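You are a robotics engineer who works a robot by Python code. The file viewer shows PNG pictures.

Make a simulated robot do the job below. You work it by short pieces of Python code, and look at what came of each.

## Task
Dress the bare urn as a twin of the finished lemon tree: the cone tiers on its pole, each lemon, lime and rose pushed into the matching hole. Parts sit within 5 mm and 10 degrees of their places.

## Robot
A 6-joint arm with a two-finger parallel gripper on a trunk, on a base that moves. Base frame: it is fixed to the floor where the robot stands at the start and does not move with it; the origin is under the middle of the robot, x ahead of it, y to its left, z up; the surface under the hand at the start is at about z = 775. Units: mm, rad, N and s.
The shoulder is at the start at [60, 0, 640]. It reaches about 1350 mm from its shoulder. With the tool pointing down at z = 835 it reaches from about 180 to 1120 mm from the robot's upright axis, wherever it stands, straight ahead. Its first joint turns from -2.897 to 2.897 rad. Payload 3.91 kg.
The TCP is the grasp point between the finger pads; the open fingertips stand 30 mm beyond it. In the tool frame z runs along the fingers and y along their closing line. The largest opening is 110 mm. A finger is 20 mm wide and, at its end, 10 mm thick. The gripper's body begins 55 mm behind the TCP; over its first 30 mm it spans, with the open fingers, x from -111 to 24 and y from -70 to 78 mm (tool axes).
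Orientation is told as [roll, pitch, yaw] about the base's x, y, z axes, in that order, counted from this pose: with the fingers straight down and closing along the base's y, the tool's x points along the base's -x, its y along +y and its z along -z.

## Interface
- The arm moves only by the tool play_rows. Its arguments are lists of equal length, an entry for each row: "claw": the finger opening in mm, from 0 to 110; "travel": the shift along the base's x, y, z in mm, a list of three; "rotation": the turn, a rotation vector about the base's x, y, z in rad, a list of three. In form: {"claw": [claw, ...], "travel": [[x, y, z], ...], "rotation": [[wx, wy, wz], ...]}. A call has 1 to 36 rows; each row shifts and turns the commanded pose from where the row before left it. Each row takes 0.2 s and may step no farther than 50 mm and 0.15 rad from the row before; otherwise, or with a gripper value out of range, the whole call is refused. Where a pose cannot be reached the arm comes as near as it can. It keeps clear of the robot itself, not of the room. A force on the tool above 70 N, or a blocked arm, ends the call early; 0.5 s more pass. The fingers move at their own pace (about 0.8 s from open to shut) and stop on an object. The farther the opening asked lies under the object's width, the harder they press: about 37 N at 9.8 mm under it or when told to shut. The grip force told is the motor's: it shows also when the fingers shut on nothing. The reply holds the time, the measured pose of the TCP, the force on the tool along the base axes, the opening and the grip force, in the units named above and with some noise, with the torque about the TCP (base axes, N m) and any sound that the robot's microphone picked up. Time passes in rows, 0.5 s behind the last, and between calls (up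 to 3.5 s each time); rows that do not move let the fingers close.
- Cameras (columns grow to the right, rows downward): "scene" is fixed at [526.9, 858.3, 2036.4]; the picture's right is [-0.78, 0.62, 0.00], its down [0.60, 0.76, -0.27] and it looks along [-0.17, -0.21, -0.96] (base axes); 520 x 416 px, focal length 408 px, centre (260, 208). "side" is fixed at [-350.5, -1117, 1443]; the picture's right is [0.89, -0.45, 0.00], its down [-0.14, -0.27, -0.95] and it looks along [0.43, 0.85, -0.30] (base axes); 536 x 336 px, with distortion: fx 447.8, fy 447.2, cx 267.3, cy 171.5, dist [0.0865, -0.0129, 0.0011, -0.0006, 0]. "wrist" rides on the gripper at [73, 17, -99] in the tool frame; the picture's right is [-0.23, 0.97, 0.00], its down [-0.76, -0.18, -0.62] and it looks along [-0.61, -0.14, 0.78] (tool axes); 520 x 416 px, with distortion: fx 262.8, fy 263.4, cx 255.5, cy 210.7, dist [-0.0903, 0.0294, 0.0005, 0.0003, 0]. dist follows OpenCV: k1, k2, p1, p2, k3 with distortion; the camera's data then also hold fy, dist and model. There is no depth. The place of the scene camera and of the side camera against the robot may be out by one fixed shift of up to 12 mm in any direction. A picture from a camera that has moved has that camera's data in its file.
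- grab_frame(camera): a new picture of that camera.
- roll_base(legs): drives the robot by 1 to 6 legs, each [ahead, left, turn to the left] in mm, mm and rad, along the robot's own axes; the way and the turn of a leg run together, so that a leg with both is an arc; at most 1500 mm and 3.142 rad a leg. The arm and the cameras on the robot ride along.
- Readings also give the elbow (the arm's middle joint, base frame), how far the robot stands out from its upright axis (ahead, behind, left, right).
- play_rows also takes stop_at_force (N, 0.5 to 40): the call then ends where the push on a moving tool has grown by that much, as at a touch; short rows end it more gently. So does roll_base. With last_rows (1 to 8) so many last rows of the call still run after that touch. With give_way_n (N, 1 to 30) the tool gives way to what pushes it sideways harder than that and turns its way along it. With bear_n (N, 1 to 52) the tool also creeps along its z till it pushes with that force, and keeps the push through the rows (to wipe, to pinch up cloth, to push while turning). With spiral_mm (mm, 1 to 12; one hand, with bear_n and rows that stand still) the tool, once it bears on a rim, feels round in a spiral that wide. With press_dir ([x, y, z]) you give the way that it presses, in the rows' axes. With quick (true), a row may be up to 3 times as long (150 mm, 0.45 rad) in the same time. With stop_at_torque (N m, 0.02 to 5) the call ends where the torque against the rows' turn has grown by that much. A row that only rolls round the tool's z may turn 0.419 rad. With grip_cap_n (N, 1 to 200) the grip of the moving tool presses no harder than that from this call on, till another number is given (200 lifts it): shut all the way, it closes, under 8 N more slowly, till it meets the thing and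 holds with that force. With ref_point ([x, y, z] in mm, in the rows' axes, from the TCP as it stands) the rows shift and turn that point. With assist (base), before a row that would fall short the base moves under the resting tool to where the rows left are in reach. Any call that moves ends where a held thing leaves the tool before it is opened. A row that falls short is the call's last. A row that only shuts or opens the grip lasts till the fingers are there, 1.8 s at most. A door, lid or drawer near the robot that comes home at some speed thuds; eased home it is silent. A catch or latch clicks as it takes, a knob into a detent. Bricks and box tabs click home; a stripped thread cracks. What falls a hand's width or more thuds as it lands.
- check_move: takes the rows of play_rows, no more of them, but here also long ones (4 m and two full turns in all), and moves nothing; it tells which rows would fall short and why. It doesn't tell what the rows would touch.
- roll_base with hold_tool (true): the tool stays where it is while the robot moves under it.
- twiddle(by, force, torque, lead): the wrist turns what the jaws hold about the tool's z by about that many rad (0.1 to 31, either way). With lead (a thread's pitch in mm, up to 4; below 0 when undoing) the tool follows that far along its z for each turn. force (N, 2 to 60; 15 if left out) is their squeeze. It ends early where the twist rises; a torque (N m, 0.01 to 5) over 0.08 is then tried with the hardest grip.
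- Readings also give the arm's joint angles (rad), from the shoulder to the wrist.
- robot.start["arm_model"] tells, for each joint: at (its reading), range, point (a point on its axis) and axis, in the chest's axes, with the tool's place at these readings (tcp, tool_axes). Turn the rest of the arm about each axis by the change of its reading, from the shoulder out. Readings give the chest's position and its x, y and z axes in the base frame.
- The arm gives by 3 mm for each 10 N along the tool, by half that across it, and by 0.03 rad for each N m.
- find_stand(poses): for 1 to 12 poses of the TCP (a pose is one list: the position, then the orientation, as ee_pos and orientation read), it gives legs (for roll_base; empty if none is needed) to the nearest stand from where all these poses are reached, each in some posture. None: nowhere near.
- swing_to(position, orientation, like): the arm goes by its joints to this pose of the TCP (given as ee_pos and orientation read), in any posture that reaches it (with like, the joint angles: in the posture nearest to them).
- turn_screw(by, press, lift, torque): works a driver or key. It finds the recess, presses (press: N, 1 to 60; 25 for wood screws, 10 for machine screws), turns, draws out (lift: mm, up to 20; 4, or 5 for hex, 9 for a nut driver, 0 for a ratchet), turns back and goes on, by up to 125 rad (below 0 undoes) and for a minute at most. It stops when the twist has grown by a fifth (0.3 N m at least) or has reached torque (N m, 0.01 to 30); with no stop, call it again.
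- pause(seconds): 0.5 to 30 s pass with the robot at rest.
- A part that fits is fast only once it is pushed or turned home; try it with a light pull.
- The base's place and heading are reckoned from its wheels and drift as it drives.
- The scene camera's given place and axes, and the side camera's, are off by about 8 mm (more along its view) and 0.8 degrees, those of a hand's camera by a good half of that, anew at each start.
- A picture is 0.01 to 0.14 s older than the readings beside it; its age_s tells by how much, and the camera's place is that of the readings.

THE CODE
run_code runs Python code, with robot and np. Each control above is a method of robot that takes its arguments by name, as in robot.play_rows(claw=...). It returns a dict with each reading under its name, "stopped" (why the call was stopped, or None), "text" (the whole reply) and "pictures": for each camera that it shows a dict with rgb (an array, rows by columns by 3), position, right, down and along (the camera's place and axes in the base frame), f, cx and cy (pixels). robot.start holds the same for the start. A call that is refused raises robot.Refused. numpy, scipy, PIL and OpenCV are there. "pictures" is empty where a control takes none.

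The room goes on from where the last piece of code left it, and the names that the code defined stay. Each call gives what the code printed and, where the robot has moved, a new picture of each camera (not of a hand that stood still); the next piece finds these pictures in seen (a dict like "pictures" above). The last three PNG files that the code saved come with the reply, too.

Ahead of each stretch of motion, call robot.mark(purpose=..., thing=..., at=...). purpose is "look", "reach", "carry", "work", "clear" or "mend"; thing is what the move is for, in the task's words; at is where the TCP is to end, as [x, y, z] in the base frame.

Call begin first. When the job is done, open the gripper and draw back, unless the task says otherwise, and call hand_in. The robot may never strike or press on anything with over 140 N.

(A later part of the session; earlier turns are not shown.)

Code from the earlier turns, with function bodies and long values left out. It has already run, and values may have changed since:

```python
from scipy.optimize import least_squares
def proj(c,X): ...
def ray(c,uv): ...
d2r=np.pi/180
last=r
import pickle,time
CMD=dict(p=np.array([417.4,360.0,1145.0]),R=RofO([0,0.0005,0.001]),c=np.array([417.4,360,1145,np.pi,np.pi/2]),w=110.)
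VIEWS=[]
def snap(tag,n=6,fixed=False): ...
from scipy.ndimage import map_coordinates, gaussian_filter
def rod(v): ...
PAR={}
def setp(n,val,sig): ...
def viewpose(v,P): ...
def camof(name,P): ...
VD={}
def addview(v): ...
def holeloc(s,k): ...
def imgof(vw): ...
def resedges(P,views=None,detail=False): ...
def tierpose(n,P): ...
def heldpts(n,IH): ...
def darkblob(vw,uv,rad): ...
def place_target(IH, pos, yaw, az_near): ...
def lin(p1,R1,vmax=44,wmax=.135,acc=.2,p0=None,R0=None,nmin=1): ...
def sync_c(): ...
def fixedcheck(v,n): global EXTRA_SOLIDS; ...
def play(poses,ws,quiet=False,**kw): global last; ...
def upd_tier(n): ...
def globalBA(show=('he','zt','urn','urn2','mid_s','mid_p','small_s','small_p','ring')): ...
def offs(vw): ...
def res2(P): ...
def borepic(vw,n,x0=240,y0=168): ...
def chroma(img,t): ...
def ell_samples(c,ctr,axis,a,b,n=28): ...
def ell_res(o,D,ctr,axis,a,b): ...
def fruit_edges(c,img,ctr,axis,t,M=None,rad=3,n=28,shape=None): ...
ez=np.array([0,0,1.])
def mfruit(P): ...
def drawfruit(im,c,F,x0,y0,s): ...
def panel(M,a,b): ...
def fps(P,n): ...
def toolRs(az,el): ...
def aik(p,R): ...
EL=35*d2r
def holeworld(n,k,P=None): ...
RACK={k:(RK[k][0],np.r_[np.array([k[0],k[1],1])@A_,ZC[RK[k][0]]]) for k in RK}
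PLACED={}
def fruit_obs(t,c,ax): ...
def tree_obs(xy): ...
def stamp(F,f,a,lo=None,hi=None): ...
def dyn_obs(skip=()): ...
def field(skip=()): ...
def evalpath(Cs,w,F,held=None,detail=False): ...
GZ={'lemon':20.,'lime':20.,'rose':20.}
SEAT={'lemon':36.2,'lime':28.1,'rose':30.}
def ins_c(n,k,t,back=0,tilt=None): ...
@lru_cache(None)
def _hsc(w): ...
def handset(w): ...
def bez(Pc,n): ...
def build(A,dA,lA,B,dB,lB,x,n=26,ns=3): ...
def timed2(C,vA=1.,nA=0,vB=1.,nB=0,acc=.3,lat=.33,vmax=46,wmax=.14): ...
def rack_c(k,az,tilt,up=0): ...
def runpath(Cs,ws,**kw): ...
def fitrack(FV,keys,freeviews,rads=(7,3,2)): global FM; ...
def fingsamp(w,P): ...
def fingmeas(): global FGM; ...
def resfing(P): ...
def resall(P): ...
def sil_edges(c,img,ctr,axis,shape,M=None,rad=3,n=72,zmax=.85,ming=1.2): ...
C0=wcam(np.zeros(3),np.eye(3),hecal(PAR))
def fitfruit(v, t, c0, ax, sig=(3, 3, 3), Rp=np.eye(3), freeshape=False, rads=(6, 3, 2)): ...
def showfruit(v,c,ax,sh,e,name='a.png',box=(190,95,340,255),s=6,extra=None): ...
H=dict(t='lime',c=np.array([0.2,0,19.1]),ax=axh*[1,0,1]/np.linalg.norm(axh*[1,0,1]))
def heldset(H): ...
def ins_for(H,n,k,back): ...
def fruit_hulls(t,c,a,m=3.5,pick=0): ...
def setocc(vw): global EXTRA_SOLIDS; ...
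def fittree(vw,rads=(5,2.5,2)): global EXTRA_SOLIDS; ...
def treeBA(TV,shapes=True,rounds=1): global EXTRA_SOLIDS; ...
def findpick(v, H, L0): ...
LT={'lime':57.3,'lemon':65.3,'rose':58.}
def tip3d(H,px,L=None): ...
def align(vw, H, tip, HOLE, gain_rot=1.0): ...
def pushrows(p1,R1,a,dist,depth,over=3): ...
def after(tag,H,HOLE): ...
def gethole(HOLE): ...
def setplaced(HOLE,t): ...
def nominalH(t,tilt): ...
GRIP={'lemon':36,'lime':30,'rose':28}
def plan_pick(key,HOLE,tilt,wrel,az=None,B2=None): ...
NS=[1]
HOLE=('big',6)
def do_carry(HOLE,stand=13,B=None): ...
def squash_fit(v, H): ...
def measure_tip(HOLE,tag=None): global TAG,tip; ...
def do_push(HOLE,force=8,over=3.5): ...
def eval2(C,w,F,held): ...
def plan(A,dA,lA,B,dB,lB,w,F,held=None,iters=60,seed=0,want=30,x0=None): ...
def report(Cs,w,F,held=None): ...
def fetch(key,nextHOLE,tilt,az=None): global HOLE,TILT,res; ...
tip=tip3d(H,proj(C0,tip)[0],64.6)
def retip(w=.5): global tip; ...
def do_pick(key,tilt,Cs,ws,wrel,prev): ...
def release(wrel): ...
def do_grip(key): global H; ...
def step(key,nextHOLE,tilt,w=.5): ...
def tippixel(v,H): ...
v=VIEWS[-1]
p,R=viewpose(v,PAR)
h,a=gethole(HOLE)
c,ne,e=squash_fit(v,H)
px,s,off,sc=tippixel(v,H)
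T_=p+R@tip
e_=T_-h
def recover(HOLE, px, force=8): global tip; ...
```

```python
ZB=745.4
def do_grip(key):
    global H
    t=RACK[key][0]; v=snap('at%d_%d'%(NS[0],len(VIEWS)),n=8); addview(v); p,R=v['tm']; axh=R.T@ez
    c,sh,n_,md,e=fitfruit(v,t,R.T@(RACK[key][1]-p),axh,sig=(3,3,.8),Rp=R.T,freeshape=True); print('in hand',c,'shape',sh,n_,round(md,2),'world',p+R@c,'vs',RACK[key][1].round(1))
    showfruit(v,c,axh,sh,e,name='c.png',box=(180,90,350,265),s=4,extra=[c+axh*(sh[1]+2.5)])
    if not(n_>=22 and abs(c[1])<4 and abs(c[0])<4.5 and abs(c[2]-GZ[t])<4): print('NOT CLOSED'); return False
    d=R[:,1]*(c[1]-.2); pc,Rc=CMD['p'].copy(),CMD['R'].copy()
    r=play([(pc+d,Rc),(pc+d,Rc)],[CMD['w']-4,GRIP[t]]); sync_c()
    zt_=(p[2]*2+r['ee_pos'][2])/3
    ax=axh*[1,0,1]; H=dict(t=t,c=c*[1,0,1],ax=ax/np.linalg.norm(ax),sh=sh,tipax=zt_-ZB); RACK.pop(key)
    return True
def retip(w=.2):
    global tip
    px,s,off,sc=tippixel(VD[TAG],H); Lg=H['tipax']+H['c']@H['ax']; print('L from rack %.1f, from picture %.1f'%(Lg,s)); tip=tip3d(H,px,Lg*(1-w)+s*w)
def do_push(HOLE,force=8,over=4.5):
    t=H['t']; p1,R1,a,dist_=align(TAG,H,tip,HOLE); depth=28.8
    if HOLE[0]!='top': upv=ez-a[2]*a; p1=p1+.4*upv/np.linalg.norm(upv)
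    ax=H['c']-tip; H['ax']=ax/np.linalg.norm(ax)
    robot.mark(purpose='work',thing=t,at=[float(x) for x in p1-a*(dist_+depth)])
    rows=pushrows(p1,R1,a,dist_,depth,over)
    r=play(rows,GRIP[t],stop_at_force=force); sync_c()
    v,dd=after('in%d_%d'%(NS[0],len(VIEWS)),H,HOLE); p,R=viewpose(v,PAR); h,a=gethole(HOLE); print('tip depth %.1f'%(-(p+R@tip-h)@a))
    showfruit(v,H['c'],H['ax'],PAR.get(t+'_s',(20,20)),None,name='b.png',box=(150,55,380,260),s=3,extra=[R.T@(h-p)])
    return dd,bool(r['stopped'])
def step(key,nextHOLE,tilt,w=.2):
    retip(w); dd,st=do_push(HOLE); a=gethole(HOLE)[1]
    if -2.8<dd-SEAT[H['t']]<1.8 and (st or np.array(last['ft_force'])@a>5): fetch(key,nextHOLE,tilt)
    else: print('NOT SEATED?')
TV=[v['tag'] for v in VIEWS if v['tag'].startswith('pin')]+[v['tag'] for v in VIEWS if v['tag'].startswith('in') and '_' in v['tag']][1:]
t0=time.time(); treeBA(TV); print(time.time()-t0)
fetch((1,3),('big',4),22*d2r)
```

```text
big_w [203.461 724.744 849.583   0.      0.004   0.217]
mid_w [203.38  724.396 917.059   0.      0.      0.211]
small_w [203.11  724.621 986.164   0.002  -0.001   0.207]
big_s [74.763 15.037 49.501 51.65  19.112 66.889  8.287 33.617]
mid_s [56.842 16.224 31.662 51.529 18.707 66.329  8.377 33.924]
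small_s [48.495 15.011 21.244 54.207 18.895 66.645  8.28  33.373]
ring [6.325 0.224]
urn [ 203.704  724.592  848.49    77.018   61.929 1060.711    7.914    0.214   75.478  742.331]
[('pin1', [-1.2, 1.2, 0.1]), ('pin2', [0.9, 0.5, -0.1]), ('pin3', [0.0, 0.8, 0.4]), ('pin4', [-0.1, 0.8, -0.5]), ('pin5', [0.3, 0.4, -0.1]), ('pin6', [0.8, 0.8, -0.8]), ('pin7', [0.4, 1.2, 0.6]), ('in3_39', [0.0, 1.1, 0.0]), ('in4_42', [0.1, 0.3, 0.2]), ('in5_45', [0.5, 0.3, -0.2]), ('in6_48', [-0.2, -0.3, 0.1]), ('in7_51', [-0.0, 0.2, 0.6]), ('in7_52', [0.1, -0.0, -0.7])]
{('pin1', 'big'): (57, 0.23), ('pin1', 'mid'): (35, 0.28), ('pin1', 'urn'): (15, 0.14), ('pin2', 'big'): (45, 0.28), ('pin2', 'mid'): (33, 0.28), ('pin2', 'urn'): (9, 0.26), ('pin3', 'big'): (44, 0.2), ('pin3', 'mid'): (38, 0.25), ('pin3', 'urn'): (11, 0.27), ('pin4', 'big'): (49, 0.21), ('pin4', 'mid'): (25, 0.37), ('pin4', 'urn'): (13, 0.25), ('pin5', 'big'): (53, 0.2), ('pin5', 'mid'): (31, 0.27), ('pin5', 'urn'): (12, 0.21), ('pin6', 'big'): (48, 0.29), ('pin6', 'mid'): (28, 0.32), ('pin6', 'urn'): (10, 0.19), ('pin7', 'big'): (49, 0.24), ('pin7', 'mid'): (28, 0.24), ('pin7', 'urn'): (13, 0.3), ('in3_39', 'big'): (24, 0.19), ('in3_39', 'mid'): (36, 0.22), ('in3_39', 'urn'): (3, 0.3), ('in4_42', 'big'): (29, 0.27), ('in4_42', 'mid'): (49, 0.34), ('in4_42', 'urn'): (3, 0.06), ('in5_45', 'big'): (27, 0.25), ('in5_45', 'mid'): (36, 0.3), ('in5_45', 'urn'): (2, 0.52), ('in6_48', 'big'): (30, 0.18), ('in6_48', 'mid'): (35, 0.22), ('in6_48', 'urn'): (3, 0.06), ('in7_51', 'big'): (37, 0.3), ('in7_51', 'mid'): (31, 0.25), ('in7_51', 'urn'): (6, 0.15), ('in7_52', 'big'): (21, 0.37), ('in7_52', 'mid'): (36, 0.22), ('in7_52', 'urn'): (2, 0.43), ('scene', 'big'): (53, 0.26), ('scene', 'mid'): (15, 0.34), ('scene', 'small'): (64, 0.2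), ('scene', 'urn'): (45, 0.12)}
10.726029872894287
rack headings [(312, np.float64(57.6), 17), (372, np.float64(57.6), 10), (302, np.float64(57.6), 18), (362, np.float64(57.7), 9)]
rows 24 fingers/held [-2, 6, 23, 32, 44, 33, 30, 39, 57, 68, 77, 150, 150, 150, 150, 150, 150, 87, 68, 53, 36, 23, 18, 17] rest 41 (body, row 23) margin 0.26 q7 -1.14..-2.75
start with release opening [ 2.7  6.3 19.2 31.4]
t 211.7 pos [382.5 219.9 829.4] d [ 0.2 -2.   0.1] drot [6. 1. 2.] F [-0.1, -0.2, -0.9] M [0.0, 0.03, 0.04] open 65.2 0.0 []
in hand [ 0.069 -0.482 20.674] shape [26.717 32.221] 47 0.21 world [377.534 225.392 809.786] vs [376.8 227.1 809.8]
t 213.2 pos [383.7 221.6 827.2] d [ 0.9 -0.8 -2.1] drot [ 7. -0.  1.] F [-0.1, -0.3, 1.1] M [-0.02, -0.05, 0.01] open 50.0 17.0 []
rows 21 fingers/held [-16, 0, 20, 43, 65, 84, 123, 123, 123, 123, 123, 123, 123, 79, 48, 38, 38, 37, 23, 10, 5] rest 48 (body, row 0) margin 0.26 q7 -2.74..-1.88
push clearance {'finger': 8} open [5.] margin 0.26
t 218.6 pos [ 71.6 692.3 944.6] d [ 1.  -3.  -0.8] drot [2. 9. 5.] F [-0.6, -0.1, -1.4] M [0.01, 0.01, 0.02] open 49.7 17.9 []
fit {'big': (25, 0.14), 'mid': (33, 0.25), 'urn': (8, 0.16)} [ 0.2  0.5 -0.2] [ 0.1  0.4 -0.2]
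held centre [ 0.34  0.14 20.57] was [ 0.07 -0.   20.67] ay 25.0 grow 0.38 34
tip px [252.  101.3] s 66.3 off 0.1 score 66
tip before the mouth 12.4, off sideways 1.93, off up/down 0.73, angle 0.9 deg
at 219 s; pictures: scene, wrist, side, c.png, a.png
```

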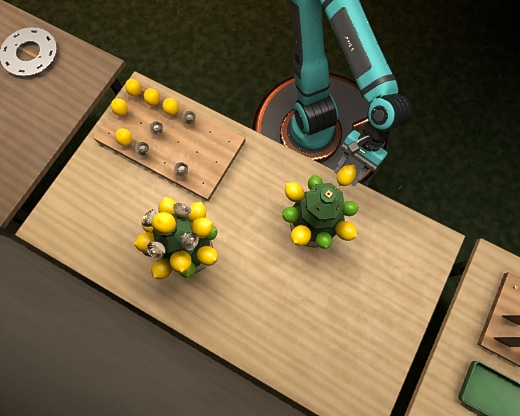

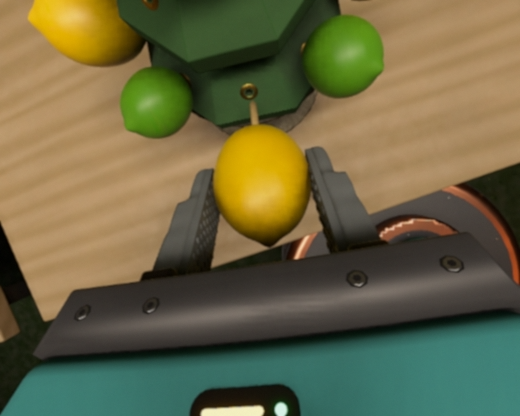

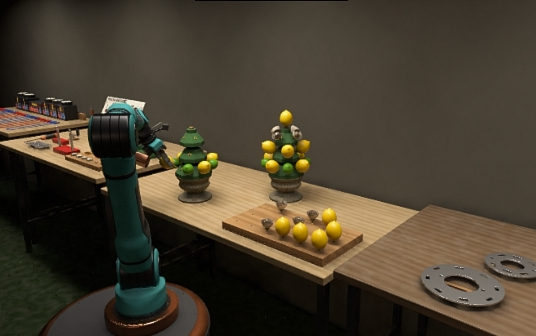

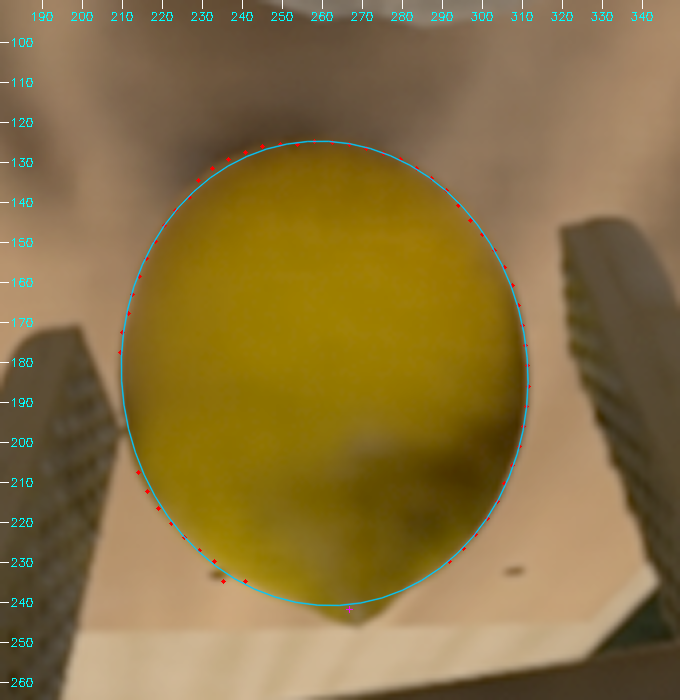

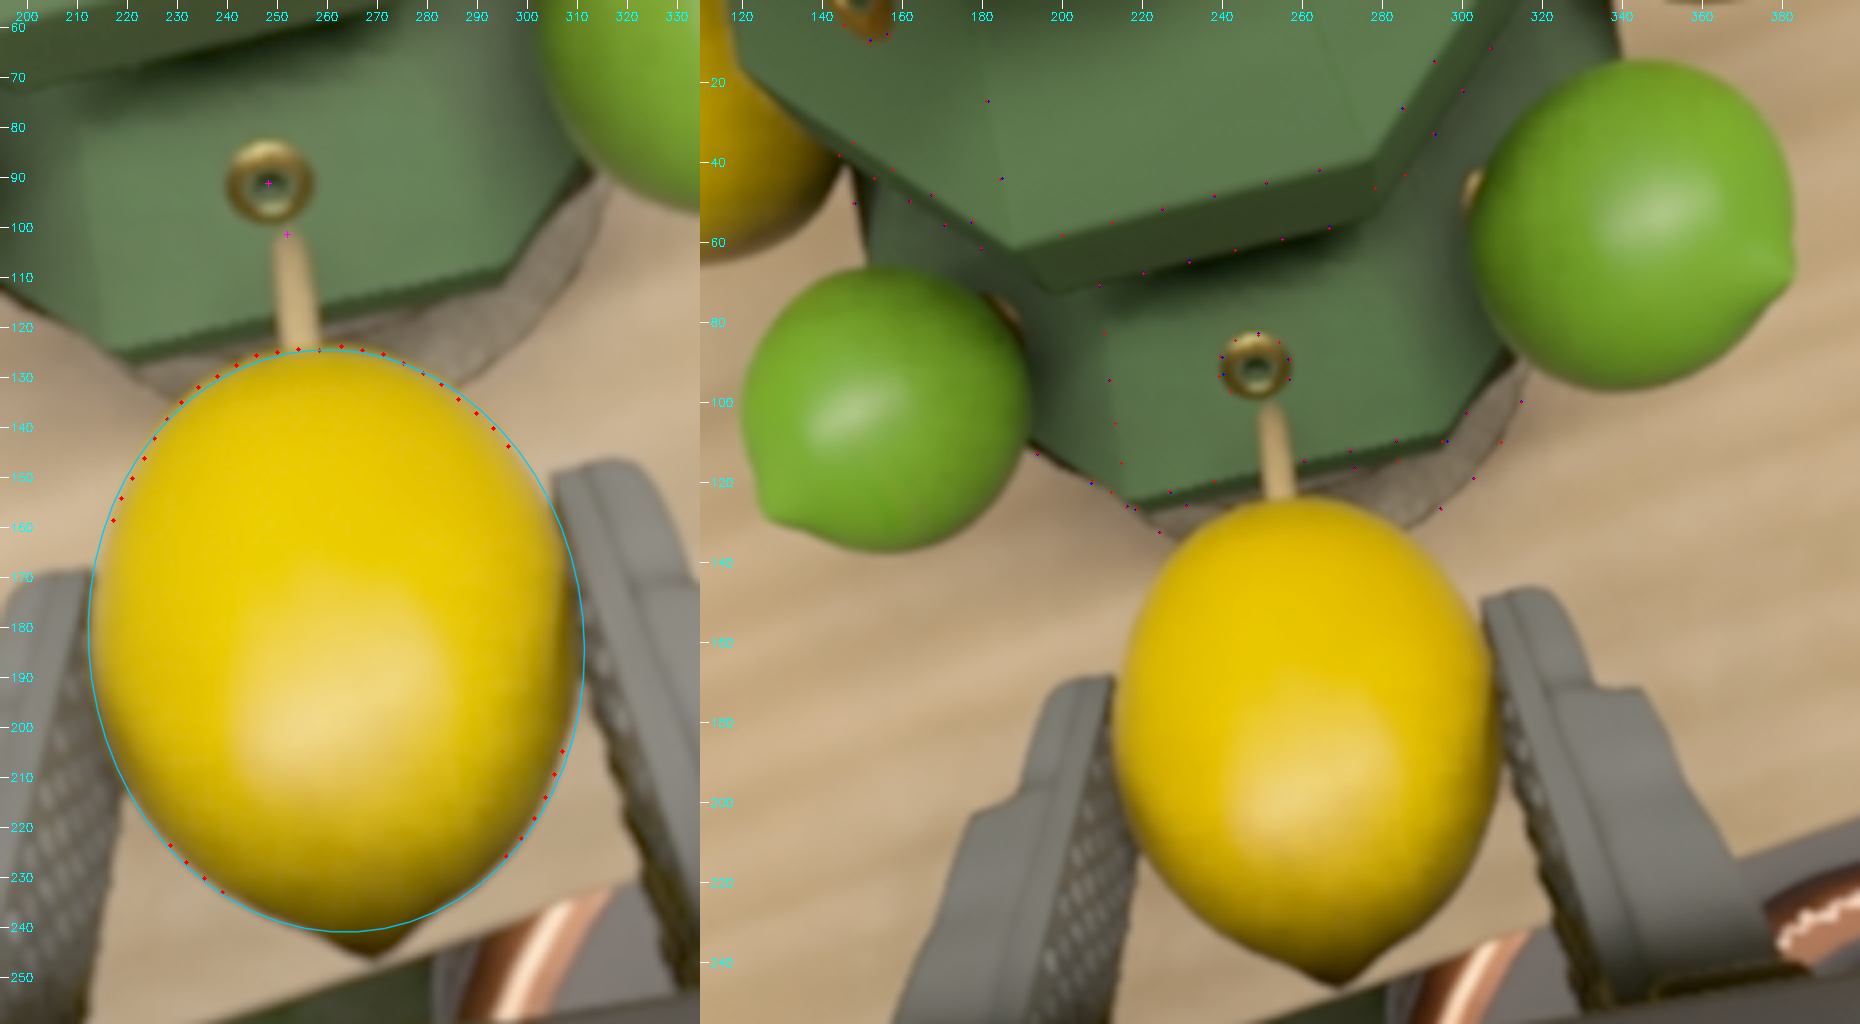

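```python
step((2,1),('mid',3),22*d2r,w=.3)
```

```text
L from rack 63.8, from picture 66.3
tip before the mouth 12.1, off sideways 1.91, off up/down 0.54, angle 0.8 deg
STOP: stopped in row 6: the force on the tool changed by as much as was asked; the commanded pose now lies on the row's line, as far along as the tool got
t 220.2 pos [ 81.7 698.5 938.3] d [ 0.2 -1.4 -0.1] drot [-1.  2.  6.] F [0.3, -0.4, -1.1] M [0.01, -0.02, -0.01] open 49.6 17.8 ["stopped in row 6: the force on the tool changed by as much as was asked; the commanded pose now lies on the row's line, as far along as the tool got"]
fit {'big': (19, 0.23), 'mid': (36, 0.21), 'urn': (4, 0.19)} [0.2 0.2 0. ] [ 0.7 -0.5  0.2]
centre from mouth 64.2 (seat 35.8), sideways -1.55, up 1.27 force along axis -0.8
tip depth 0.3
NOT SEATED?
at 220 s; pictures: scene, wrist, side, b.png
```

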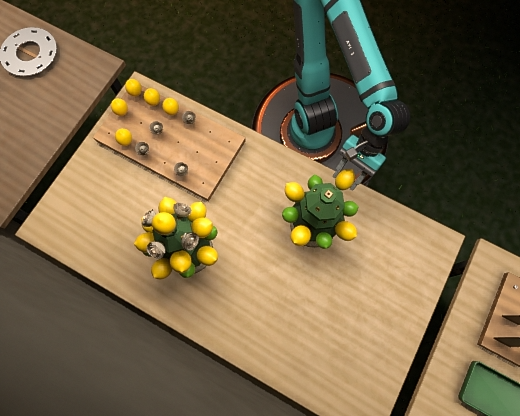

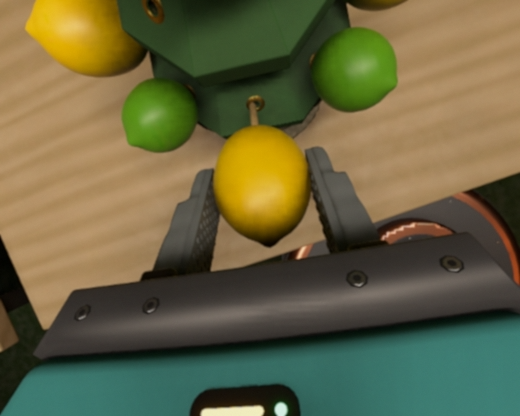

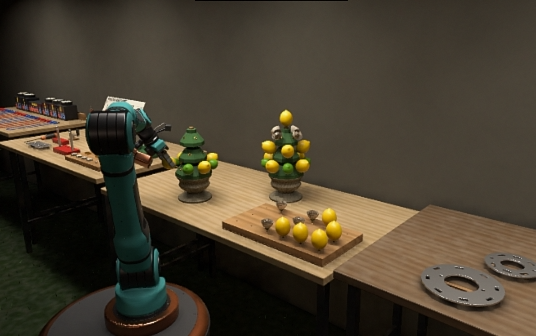

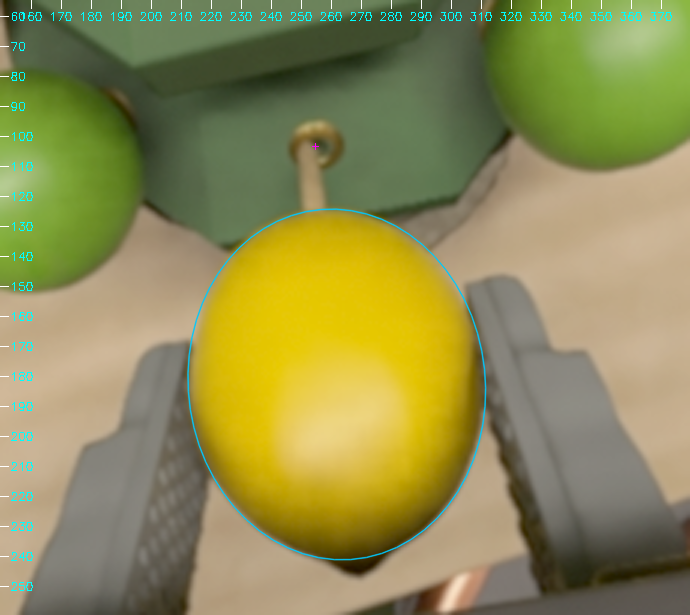

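```python
v=VIEWS[-1]; p,R=viewpose(v,PAR); h,a=gethole(HOLE); c,ne,e=squash_fit(v,H); px=tippixel(v,H)[0]; print(px)
showfruit(v,c,H['ax'],PAR['lemon_s'],None,name='a.png',box=(230,85,280,135),s=14,extra=[tip,R.T@(h-p)])
if np.linalg.norm(px-[252,101.5])>1.5: px=np.array([252.1,101.8])
dd,st=recover(HOLE,px+[0,.8])
```

```text
held centre [ 0.17  0.09 20.4 ] was [ 0.34  0.14 20.57] ay 25.2 grow 0.13 33
[251.173  95.756]
tip side -1.65 up 0.99, L 64.2
turn deg 0.35778265382158564
STOP: stopped in row 10: the force on the tool changed by as much as was asked; the commanded pose now lies on the row's line, as far along as the tool got
t 223.1 pos [105.  703.  919.9] d [-0.1 -0.6 -0.3] drot [3. 2. 1.] F [-0.8, -1.3, -0.7] M [-0.09, -0.01, -0.12] open 49.6 17.9 ["stopped in row 10: the force on the tool changed by as much as was asked; the commanded pose now lies on the row's line, as far along as the tool got"]
fit {'big': (7, 0.19), 'mid': (47, 0.27), 'small': (2, 1.29), 'urn': (1, 0.16)} [-0.4 -0.   0.5] [1.4 2.1 0.3]
centre from mouth 34.9 (seat 35.8), sideways -0.28, up -0.12 force along axis 0.5
at 223 s; pictures: scene, wrist, side, a.png, b.png
```

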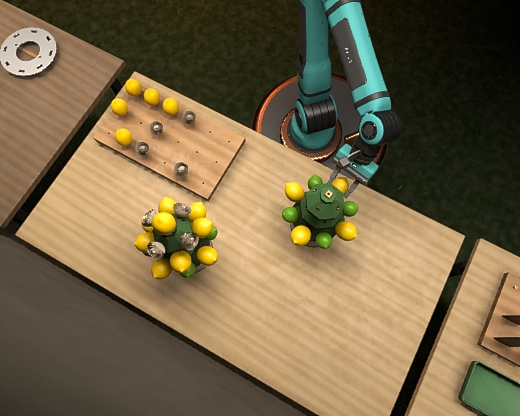

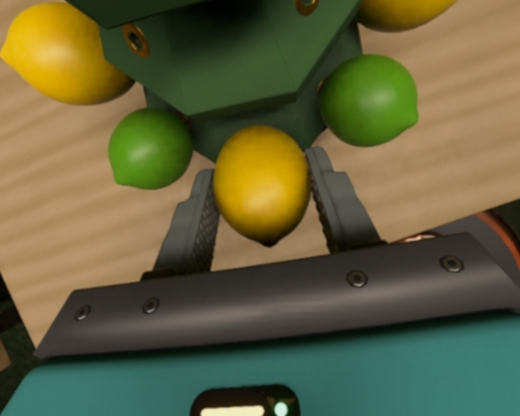

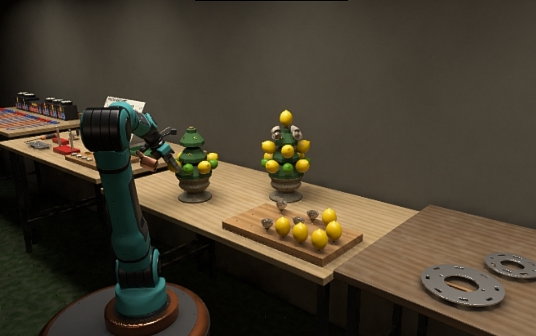

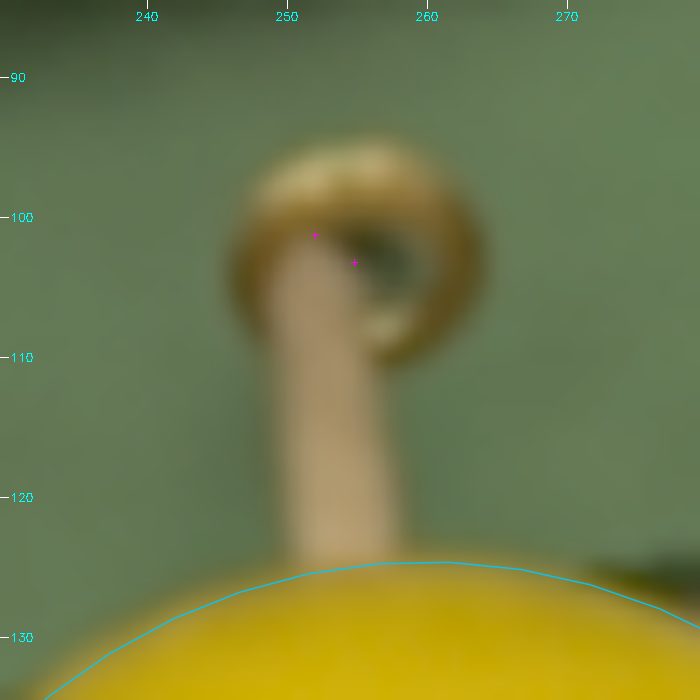

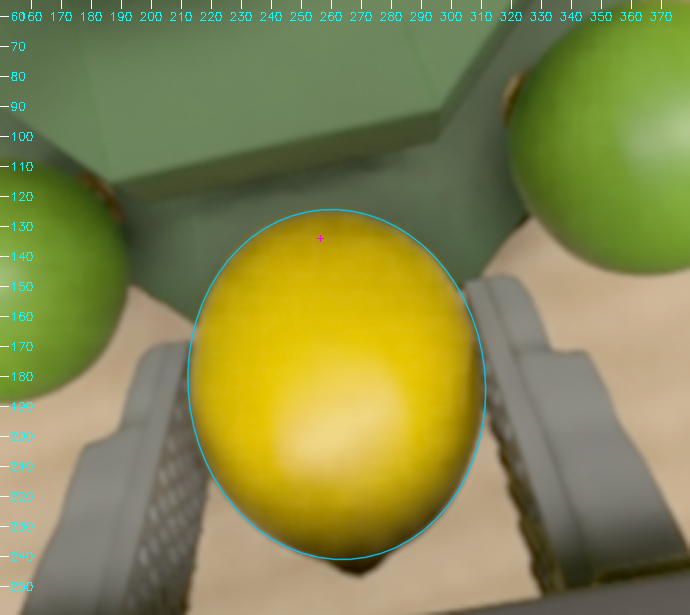

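```python
def do_push(HOLE,force=8,over=4.5):
    global TAG
    t=H['t']; depth=29.2; upv=np.zeros(3)
    p1,R1,a,dist_=align(TAG,H,tip,HOLE)
    if HOLE[0]!='top': upv=ez-a[2]*a; upv=.15*upv/np.linalg.norm(upv)
    ax=H['c']-tip; H['ax']=ax/np.linalg.norm(ax)
    robot.mark(purpose='work',thing=t,at=[float(x) for x in p1-a*(dist_+depth)])
    if dist_>6:
        D=dist_-3.2; play([(p1+upv-a*D*f,R1) for f in(.3,.75,1)],GRIP[t],quiet=True); sync_c()
        TAG='near%d_%d'%(NS[0],len(VIEWS)); v=snap(TAG,n=8); addview(v); v['H']=dict(H); v['placed']=list(PLACED.values()); n_,md=fittree(TAG); assert n_>25
        p2,R2,a,dist_=align(TAG,H,tip,HOLE,gain_rot=0); p1=CMD['p']+.8*(p2+upv-CMD['p']); R1=R2
    S=np.r_[.5,dist_-.5,np.linspace(dist_-.5,dist_+depth+over,9)[1:]]
    r=play([(p1-a*s,R1) for s in S],GRIP[t],stop_at_force=force); sync_c()
    v,dd=after('in%d_%d'%(NS[0],len(VIEWS)),H,HOLE); p,R=viewpose(v,PAR); h,a=gethole(HOLE); print('tip depth %.1f'%(-(p+R@tip-h)@a))
    showfruit(v,H['c'],H['ax'],PAR.get(t+'_s',(20,20)),None,name='b.png',box=(150,55,380,260),s=3,extra=[R.T@(h-p)])
    return dd,bool(r['stopped'])
fetch((2,1),('mid',3),22*d2r)
```

```text
rack headings [(307, np.float64(67.6), 29), (317, np.float64(68.1), 29), (297, np.float64(69.0), 29), (287, np.float64(69.1), 29)]
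rows 25 fingers/held [4, 8, 14, 24, 35, 44, 58, 70, 81, 150, 150, 150, 150, 150, 150, 150, 150, 150, 81, 73, 62, 50, 41, 35, 30] rest 38 (body, row 24) margin 0.26 q7 -1.94..-2.71
start with release opening [ 3.5  4.9 12.5 23.5]
t 229.6 pos [517.  115.1 827.5] d [-1.1  0.5 -1.8] drot [ 6.  0. -3.] F [-0.1, 0.3, 0.1] M [-0.02, -0.03, -0.02] open 65.8 0.0 []
in hand [ 1.982 -0.575 18.414] shape [26.627 32.195] 44 0.33 world [514.747 119.217 809.813] vs [513.1 120.3 809.8]
t 231.1 pos [517.3 113.6 828.5] d [-1.5 -1.5 -0.8] drot [ 6. -3. -3.] F [-0.9, 0.5, 1.5] M [0.05, 0.08, -0.01] open 50.0 17.1 []
rows 27 fingers/held [-15, 1, 21, 39, 28, 38, 66, 123, 123, 123, 123, 123, 123, 123, 123, 123, 81, 59, 47, 43, 32, 30, 29, 24, 20, 11, 6] rest 45 (body, row 0) margin 0.29 q7 -2.71..-1.22
push clearance {'finger': 21} open [22.8] margin 0.42
t 237.6 pos [ 103.1  790.2 1008.9] d [-0.3  1.1 -0.9] drot [ 5.  3. -1.] F [-1.5, 0.2, -0.6] M [0.03, 0.07, -0.01] open 49.9 18.0 []
fit {'big': (6, 0.36), 'mid': (38, 0.25), 'small': (39, 0.45), 'urn': (2, 0.43)} [ 0.2 -1.  -0.3] [3.1 2.5 1.1]
held centre [ 2.31  0.37 18.89] was [ 1.98 -0.   18.41] ay 25.4 grow -0.03 34
tip px [250.4 100.6] s 64.8 off -1.3 score 65
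tip before the mouth 12.6, off sideways -0.84, off up/down -0.82, angle 0.9 deg
at 238 s; pictures: scene, wrist, side, c.png, a.png
```

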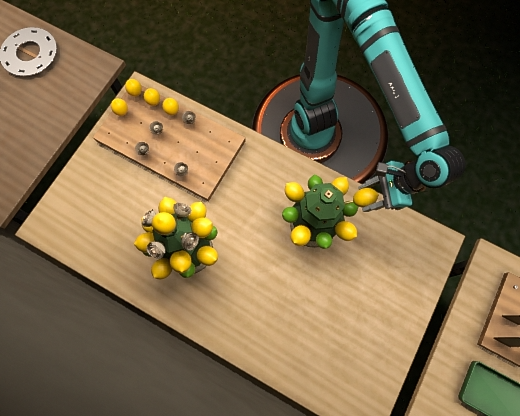

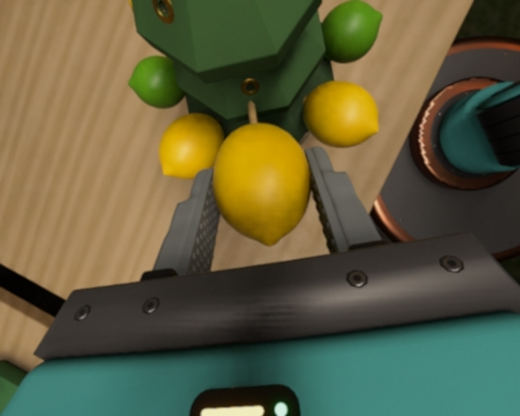

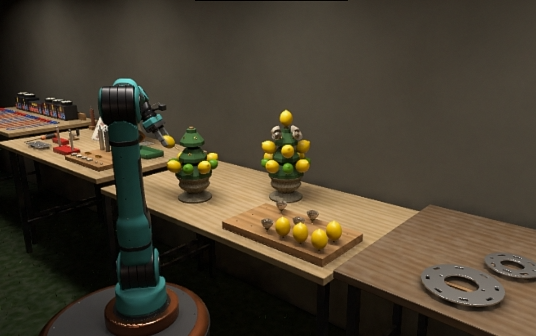

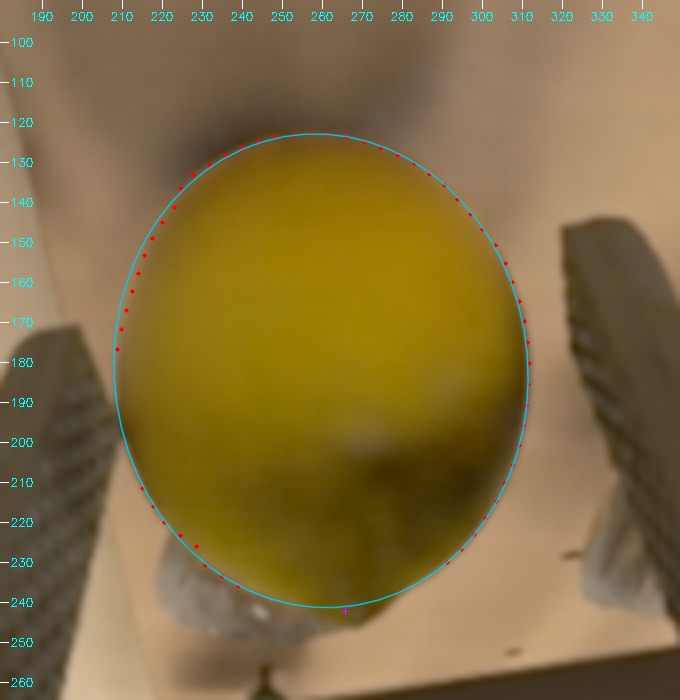

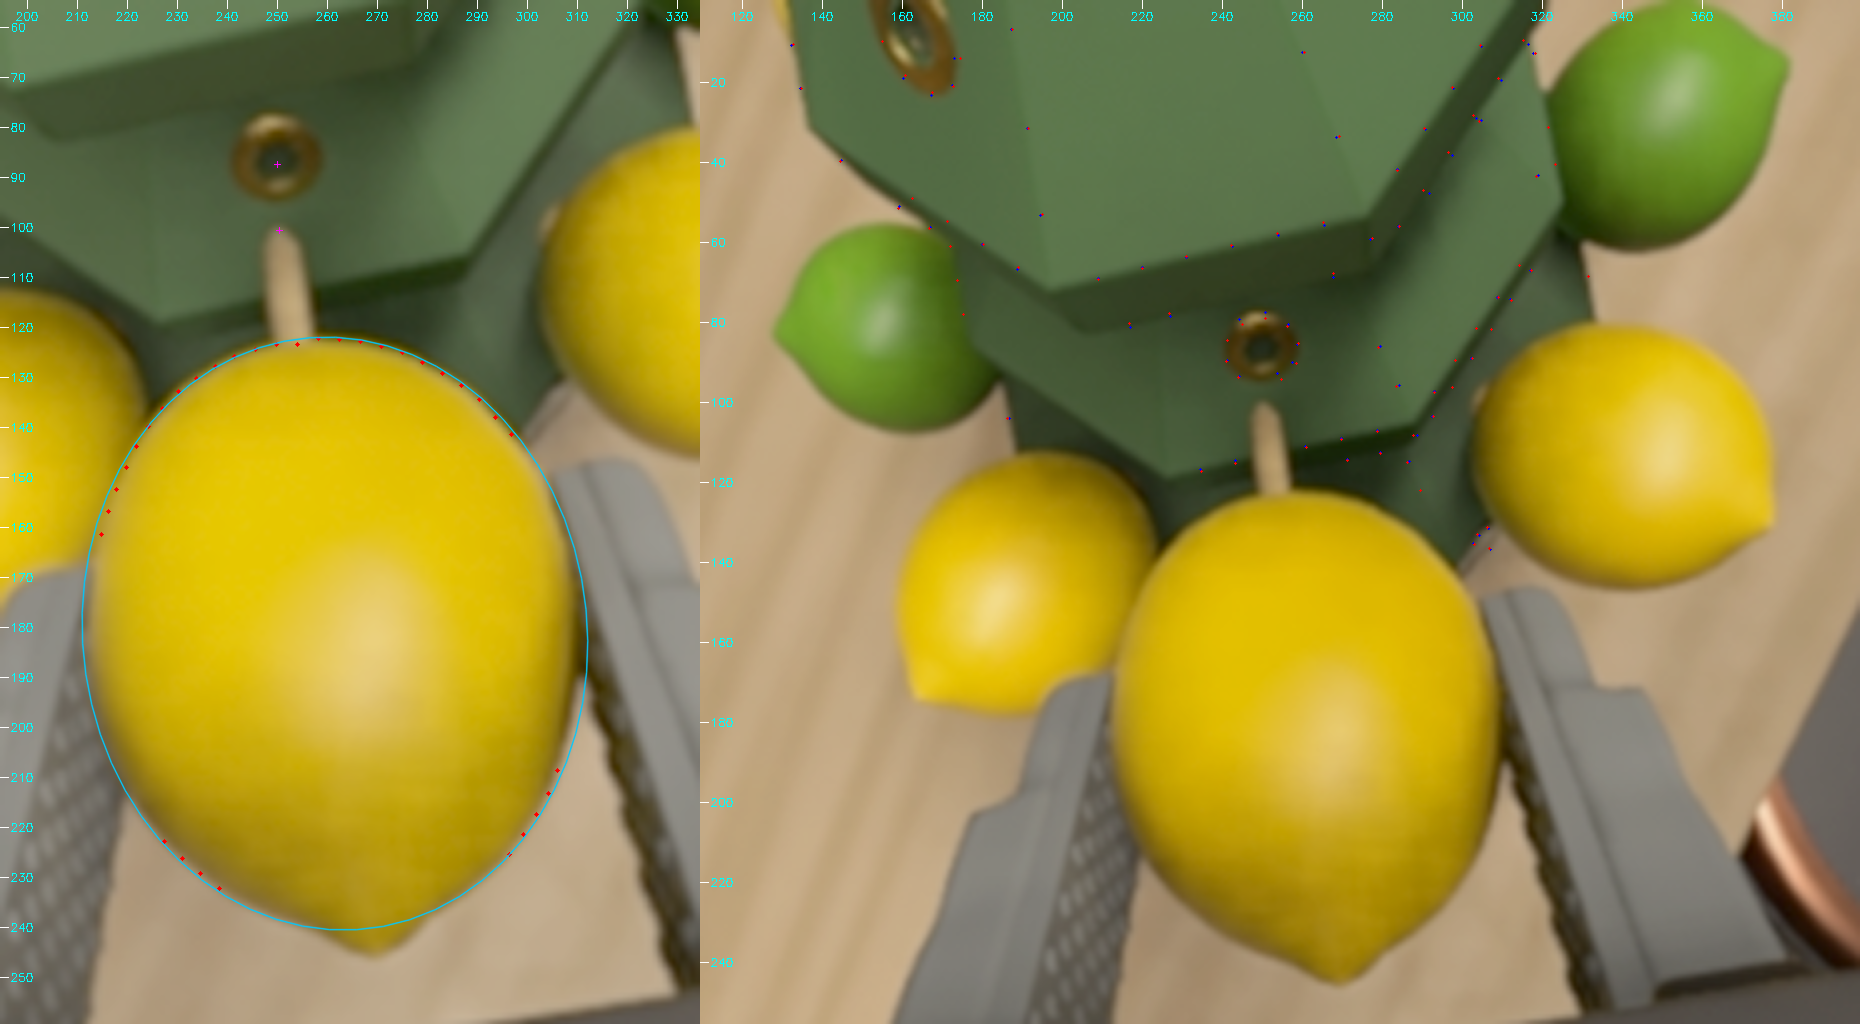

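```python
HOFF={}
def holeworld(n,k,P=None):
    P=P or PAR; t,R=tierpose(n,P); h,N=holeloc(P[n+'_s'],k); a=k*np.pi/4
    return t+R@h+HOFF.get((n,k),0),R@np.array([np.cos(a)*np.cos(EL),np.sin(a)*np.cos(EL),np.sin(EL)])
def ringfix(vw,HOLE):
    # centre of the brass ring in this picture against the model's
    HOFF.pop(HOLE,None); h,a=holeworld(*HOLE); c=camof(vw,PAR); img=imgof(vw); e1=np.cross(ez,a); e1/=np.linalg.norm(e1); e2=np.cross(a,e1)
    v=VD[vw]; p,R=viewpose(v,PAR); pk=proj(C0,v['H']['c']+np.outer(np.linspace(.5,1.02,30),tip-v['H']['c']))
    th_=np.arange(36)*np.pi/18; rr=np.arange(4.2,8.6,.1); off=np.zeros(2); r0=PAR['ring'][0]
    for it in range(2):
        ctr=h+a*PAR['ring'][1]+e1*off[0]+e2*off[1]; A=[];b=[]
        for t in th_:
            d=e1*np.cos(t)+e2*np.sin(t); uv=proj(c,ctr+np.outer(rr,d))
            if np.linalg.norm(pk-uv[22],axis=1).min()<7.5: continue
            col=np.stack([map_coordinates(img[...,ch],[uv[:,1],uv[:,0]],order=1) for ch in range(3)],1); f=(col[:,0]-col[:,1])/(col[:,0]+col[:,1]+8)
            g=-gaussian_filter(f,3,order=1,mode='nearest'); j=np.argmax(g)
            if 2<j<len(rr)-3: A.append([np.cos(t),np.sin(t),1]); b.append(rr[j])
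        A=np.array(A); b=np.array(b); x=least_squares(lambda x:np.r_[(A@x-b)/.2,(x[2]-r0)/.3],[0,0,r0],loss='soft_l1').x; off+=x[:2]
    print('ring offset side %.2f up %.2f radius %.2f n %d'%(*off,x[2],len(b))); HOFF[HOLE]=(e1*off[0]+e2*off[1])*.8
setp('small_s',PAR['small_s'],[.3,.7,.4,.7,.2,.4,.1,.7]); setp('small_w',PAR['small_w'],[.6,.6,1,.005,.005,.02])
TV=[v['tag'] for v in VIEWS if v['tag'].startswith('pin')]+[v['tag'] for v in VIEWS if v['tag'].startswith('in') and '_' in v['tag']][1::2]
import io,contextlib
def quietBA():
    buf=io.StringIO()
    with contextlib.redirect_stdout(buf): treeBA(TV)
    print('\n'.join(buf.getvalue().split('\n')[:6])); print({k[1]:x for k,x in resedges(PAR,[TV_last],True).items()})
TV_last=TAG; quietBA(); ringfix(TAG,HOLE)
def step(key,nextHOLE,tilt,w=.25):
    retip(w); ringfix(TAG,HOLE); dd,st=do_push(HOLE); a=gethole(HOLE)[1]
    if -2.8<dd-SEAT[H['t']]<1.8 and (st or np.array(last['ft_force'])@a>5): fetch(key,nextHOLE,tilt)
    else: print('NOT SEATED?')
step((0,2),('mid',1),32*d2r)
```

```text
big_w [203.524 724.695 849.627   0.      0.004   0.217]
mid_w [203.451 724.352 917.109   0.001   0.      0.211]
small_w [202.699 724.929 985.442   0.005  -0.001   0.193]
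big_s [74.8   14.891 49.419 51.497 19.112 66.889  8.287 33.524]
mid_s [56.837 16.053 31.642 51.341 18.707 66.329  8.377 33.872]
small_s [48.577 15.559 21.409 54.584 18.869 66.605  8.247 33.506]
{'big': (6, 0.39), 'mid': (38, 0.12), 'small': (40, 0.2), 'urn': (2, 0.24)}
ring offset side -0.20 up 0.89 radius 6.37 n 31
L from rack 64.1, from picture 64.8
ring offset side -0.20 up 0.89 radius 6.37 n 31
tip before the mouth 12.9, off sideways -0.89, off up/down -1.95, angle 0.8 deg
fit {'big': (2, 0.33), 'mid': (19, 0.18), 'small': (46, 0.18)} [-0.6  0.4 -0.1] [-0.6 -0.1 -0.8]
tip before the mouth 4.4, off sideways 1.24, off up/down 0.88, angle 0.0 deg
STOP: stopped in row 10: the force on the tool changed by as much as was asked; the commanded pose now lies on the row's line, as far along as the tool got
t 241.3 pos [132.8 770.9 985.6] d [-1.1  0.1 -1.4] drot [4. 5. 2.] F [-0.2, 0.2, -0.9] M [0.01, 0.04, -0.04] open 49.9 17.8 ["stopped in row 10: the force on the tool changed by as much as was asked; the commanded pose now lies on the row's line, as far along as the tool got"]
fit {'big': (4, 0.21), 'mid': (9, 0.13), 'small': (57, 0.18)} [-0.5 -0.7 -0.3] [-0.1 -0.9 -0.9]
centre from mouth 35.0 (seat 35.8), sideways 0.73, up -0.65 force along axis -0.3
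tip depth 29.3
rack headings [(257, np.float64(64.7), 12), (287, np.float64(64.8), 18), (277, np.float64(64.9), 17), (267, np.float64(64.9), 16)]
rows 25 fingers/held [6, 7, 15, 23, 32, 31, 35, 50, 76, 150, 150, 150, 150, 150, 150, 150, 150, 150, 150, 74, 50, 33, 22, 15, 13] rest 20 (body, row 24) margin 0.31 q7 -1.25..-2.26
start with release opening [ 2.9  3.9 12.5 22.2]
t 248.4 pos [324.9 115.8 827.5] d [-0.6  0.  -0.3] drot [1. 1. 4.] F [-0.2, 0.1, 0.2] M [-0.02, -0.03, 0.02] open 66.5 0.1 []
in hand [ 1.285 -1.369 20.041] shape [26.53  32.355] 45 0.28 world [327.626 123.451 809.726] vs [327.4 125.8 809.8]
t 249.9 pos [326.5 115.2 827.7] d [-0.6 -0.2 -0.1] drot [ 1. -3.  2.] F [-0.3, -0.2, 1.8] M [0.06, 0.03, 0.02] open 48.0 17.4 []
rows 25 fingers/held [-16, 0, 19, 38, 30, 43, 71, 123, 123, 123, 123, 123, 123, 123, 123, 78, 62, 55, 46, 38, 32, 24, 19, 10, 6] rest 26 (body, row 0) margin 0.13 q7 -2.25..-0.13
push clearance {'finger': 19} open [21.8] margin 0.16
t 256.2 pos [ 265.9  820.7 1013. ] d [-0.8 -1.3 -0.3] drot [-1.  0. -0.] F [0.3, 0.4, -1.3] M [0.04, -0.01, 0.05] open 47.8 17.2 []
fit {'big': (7, 0.55), 'mid': (22, 0.21), 'small': (28, 0.33)} [-1.4  1.  -0.3] [ 2.4 -1.1  1.8]
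held centre [ 2.61 -0.53 20.46] was [ 1.29 -0.   20.04] ay 25.1 grow 0.10 31
tip px [244.8  87.8] s 63.8 off -2.0 score 39
tip before the mouth 10.8, off sideways -0.23, off up/down 1.31, angle 1.4 deg
at 256 s; pictures: scene, wrist, side, b.png, c.png, a.png
```

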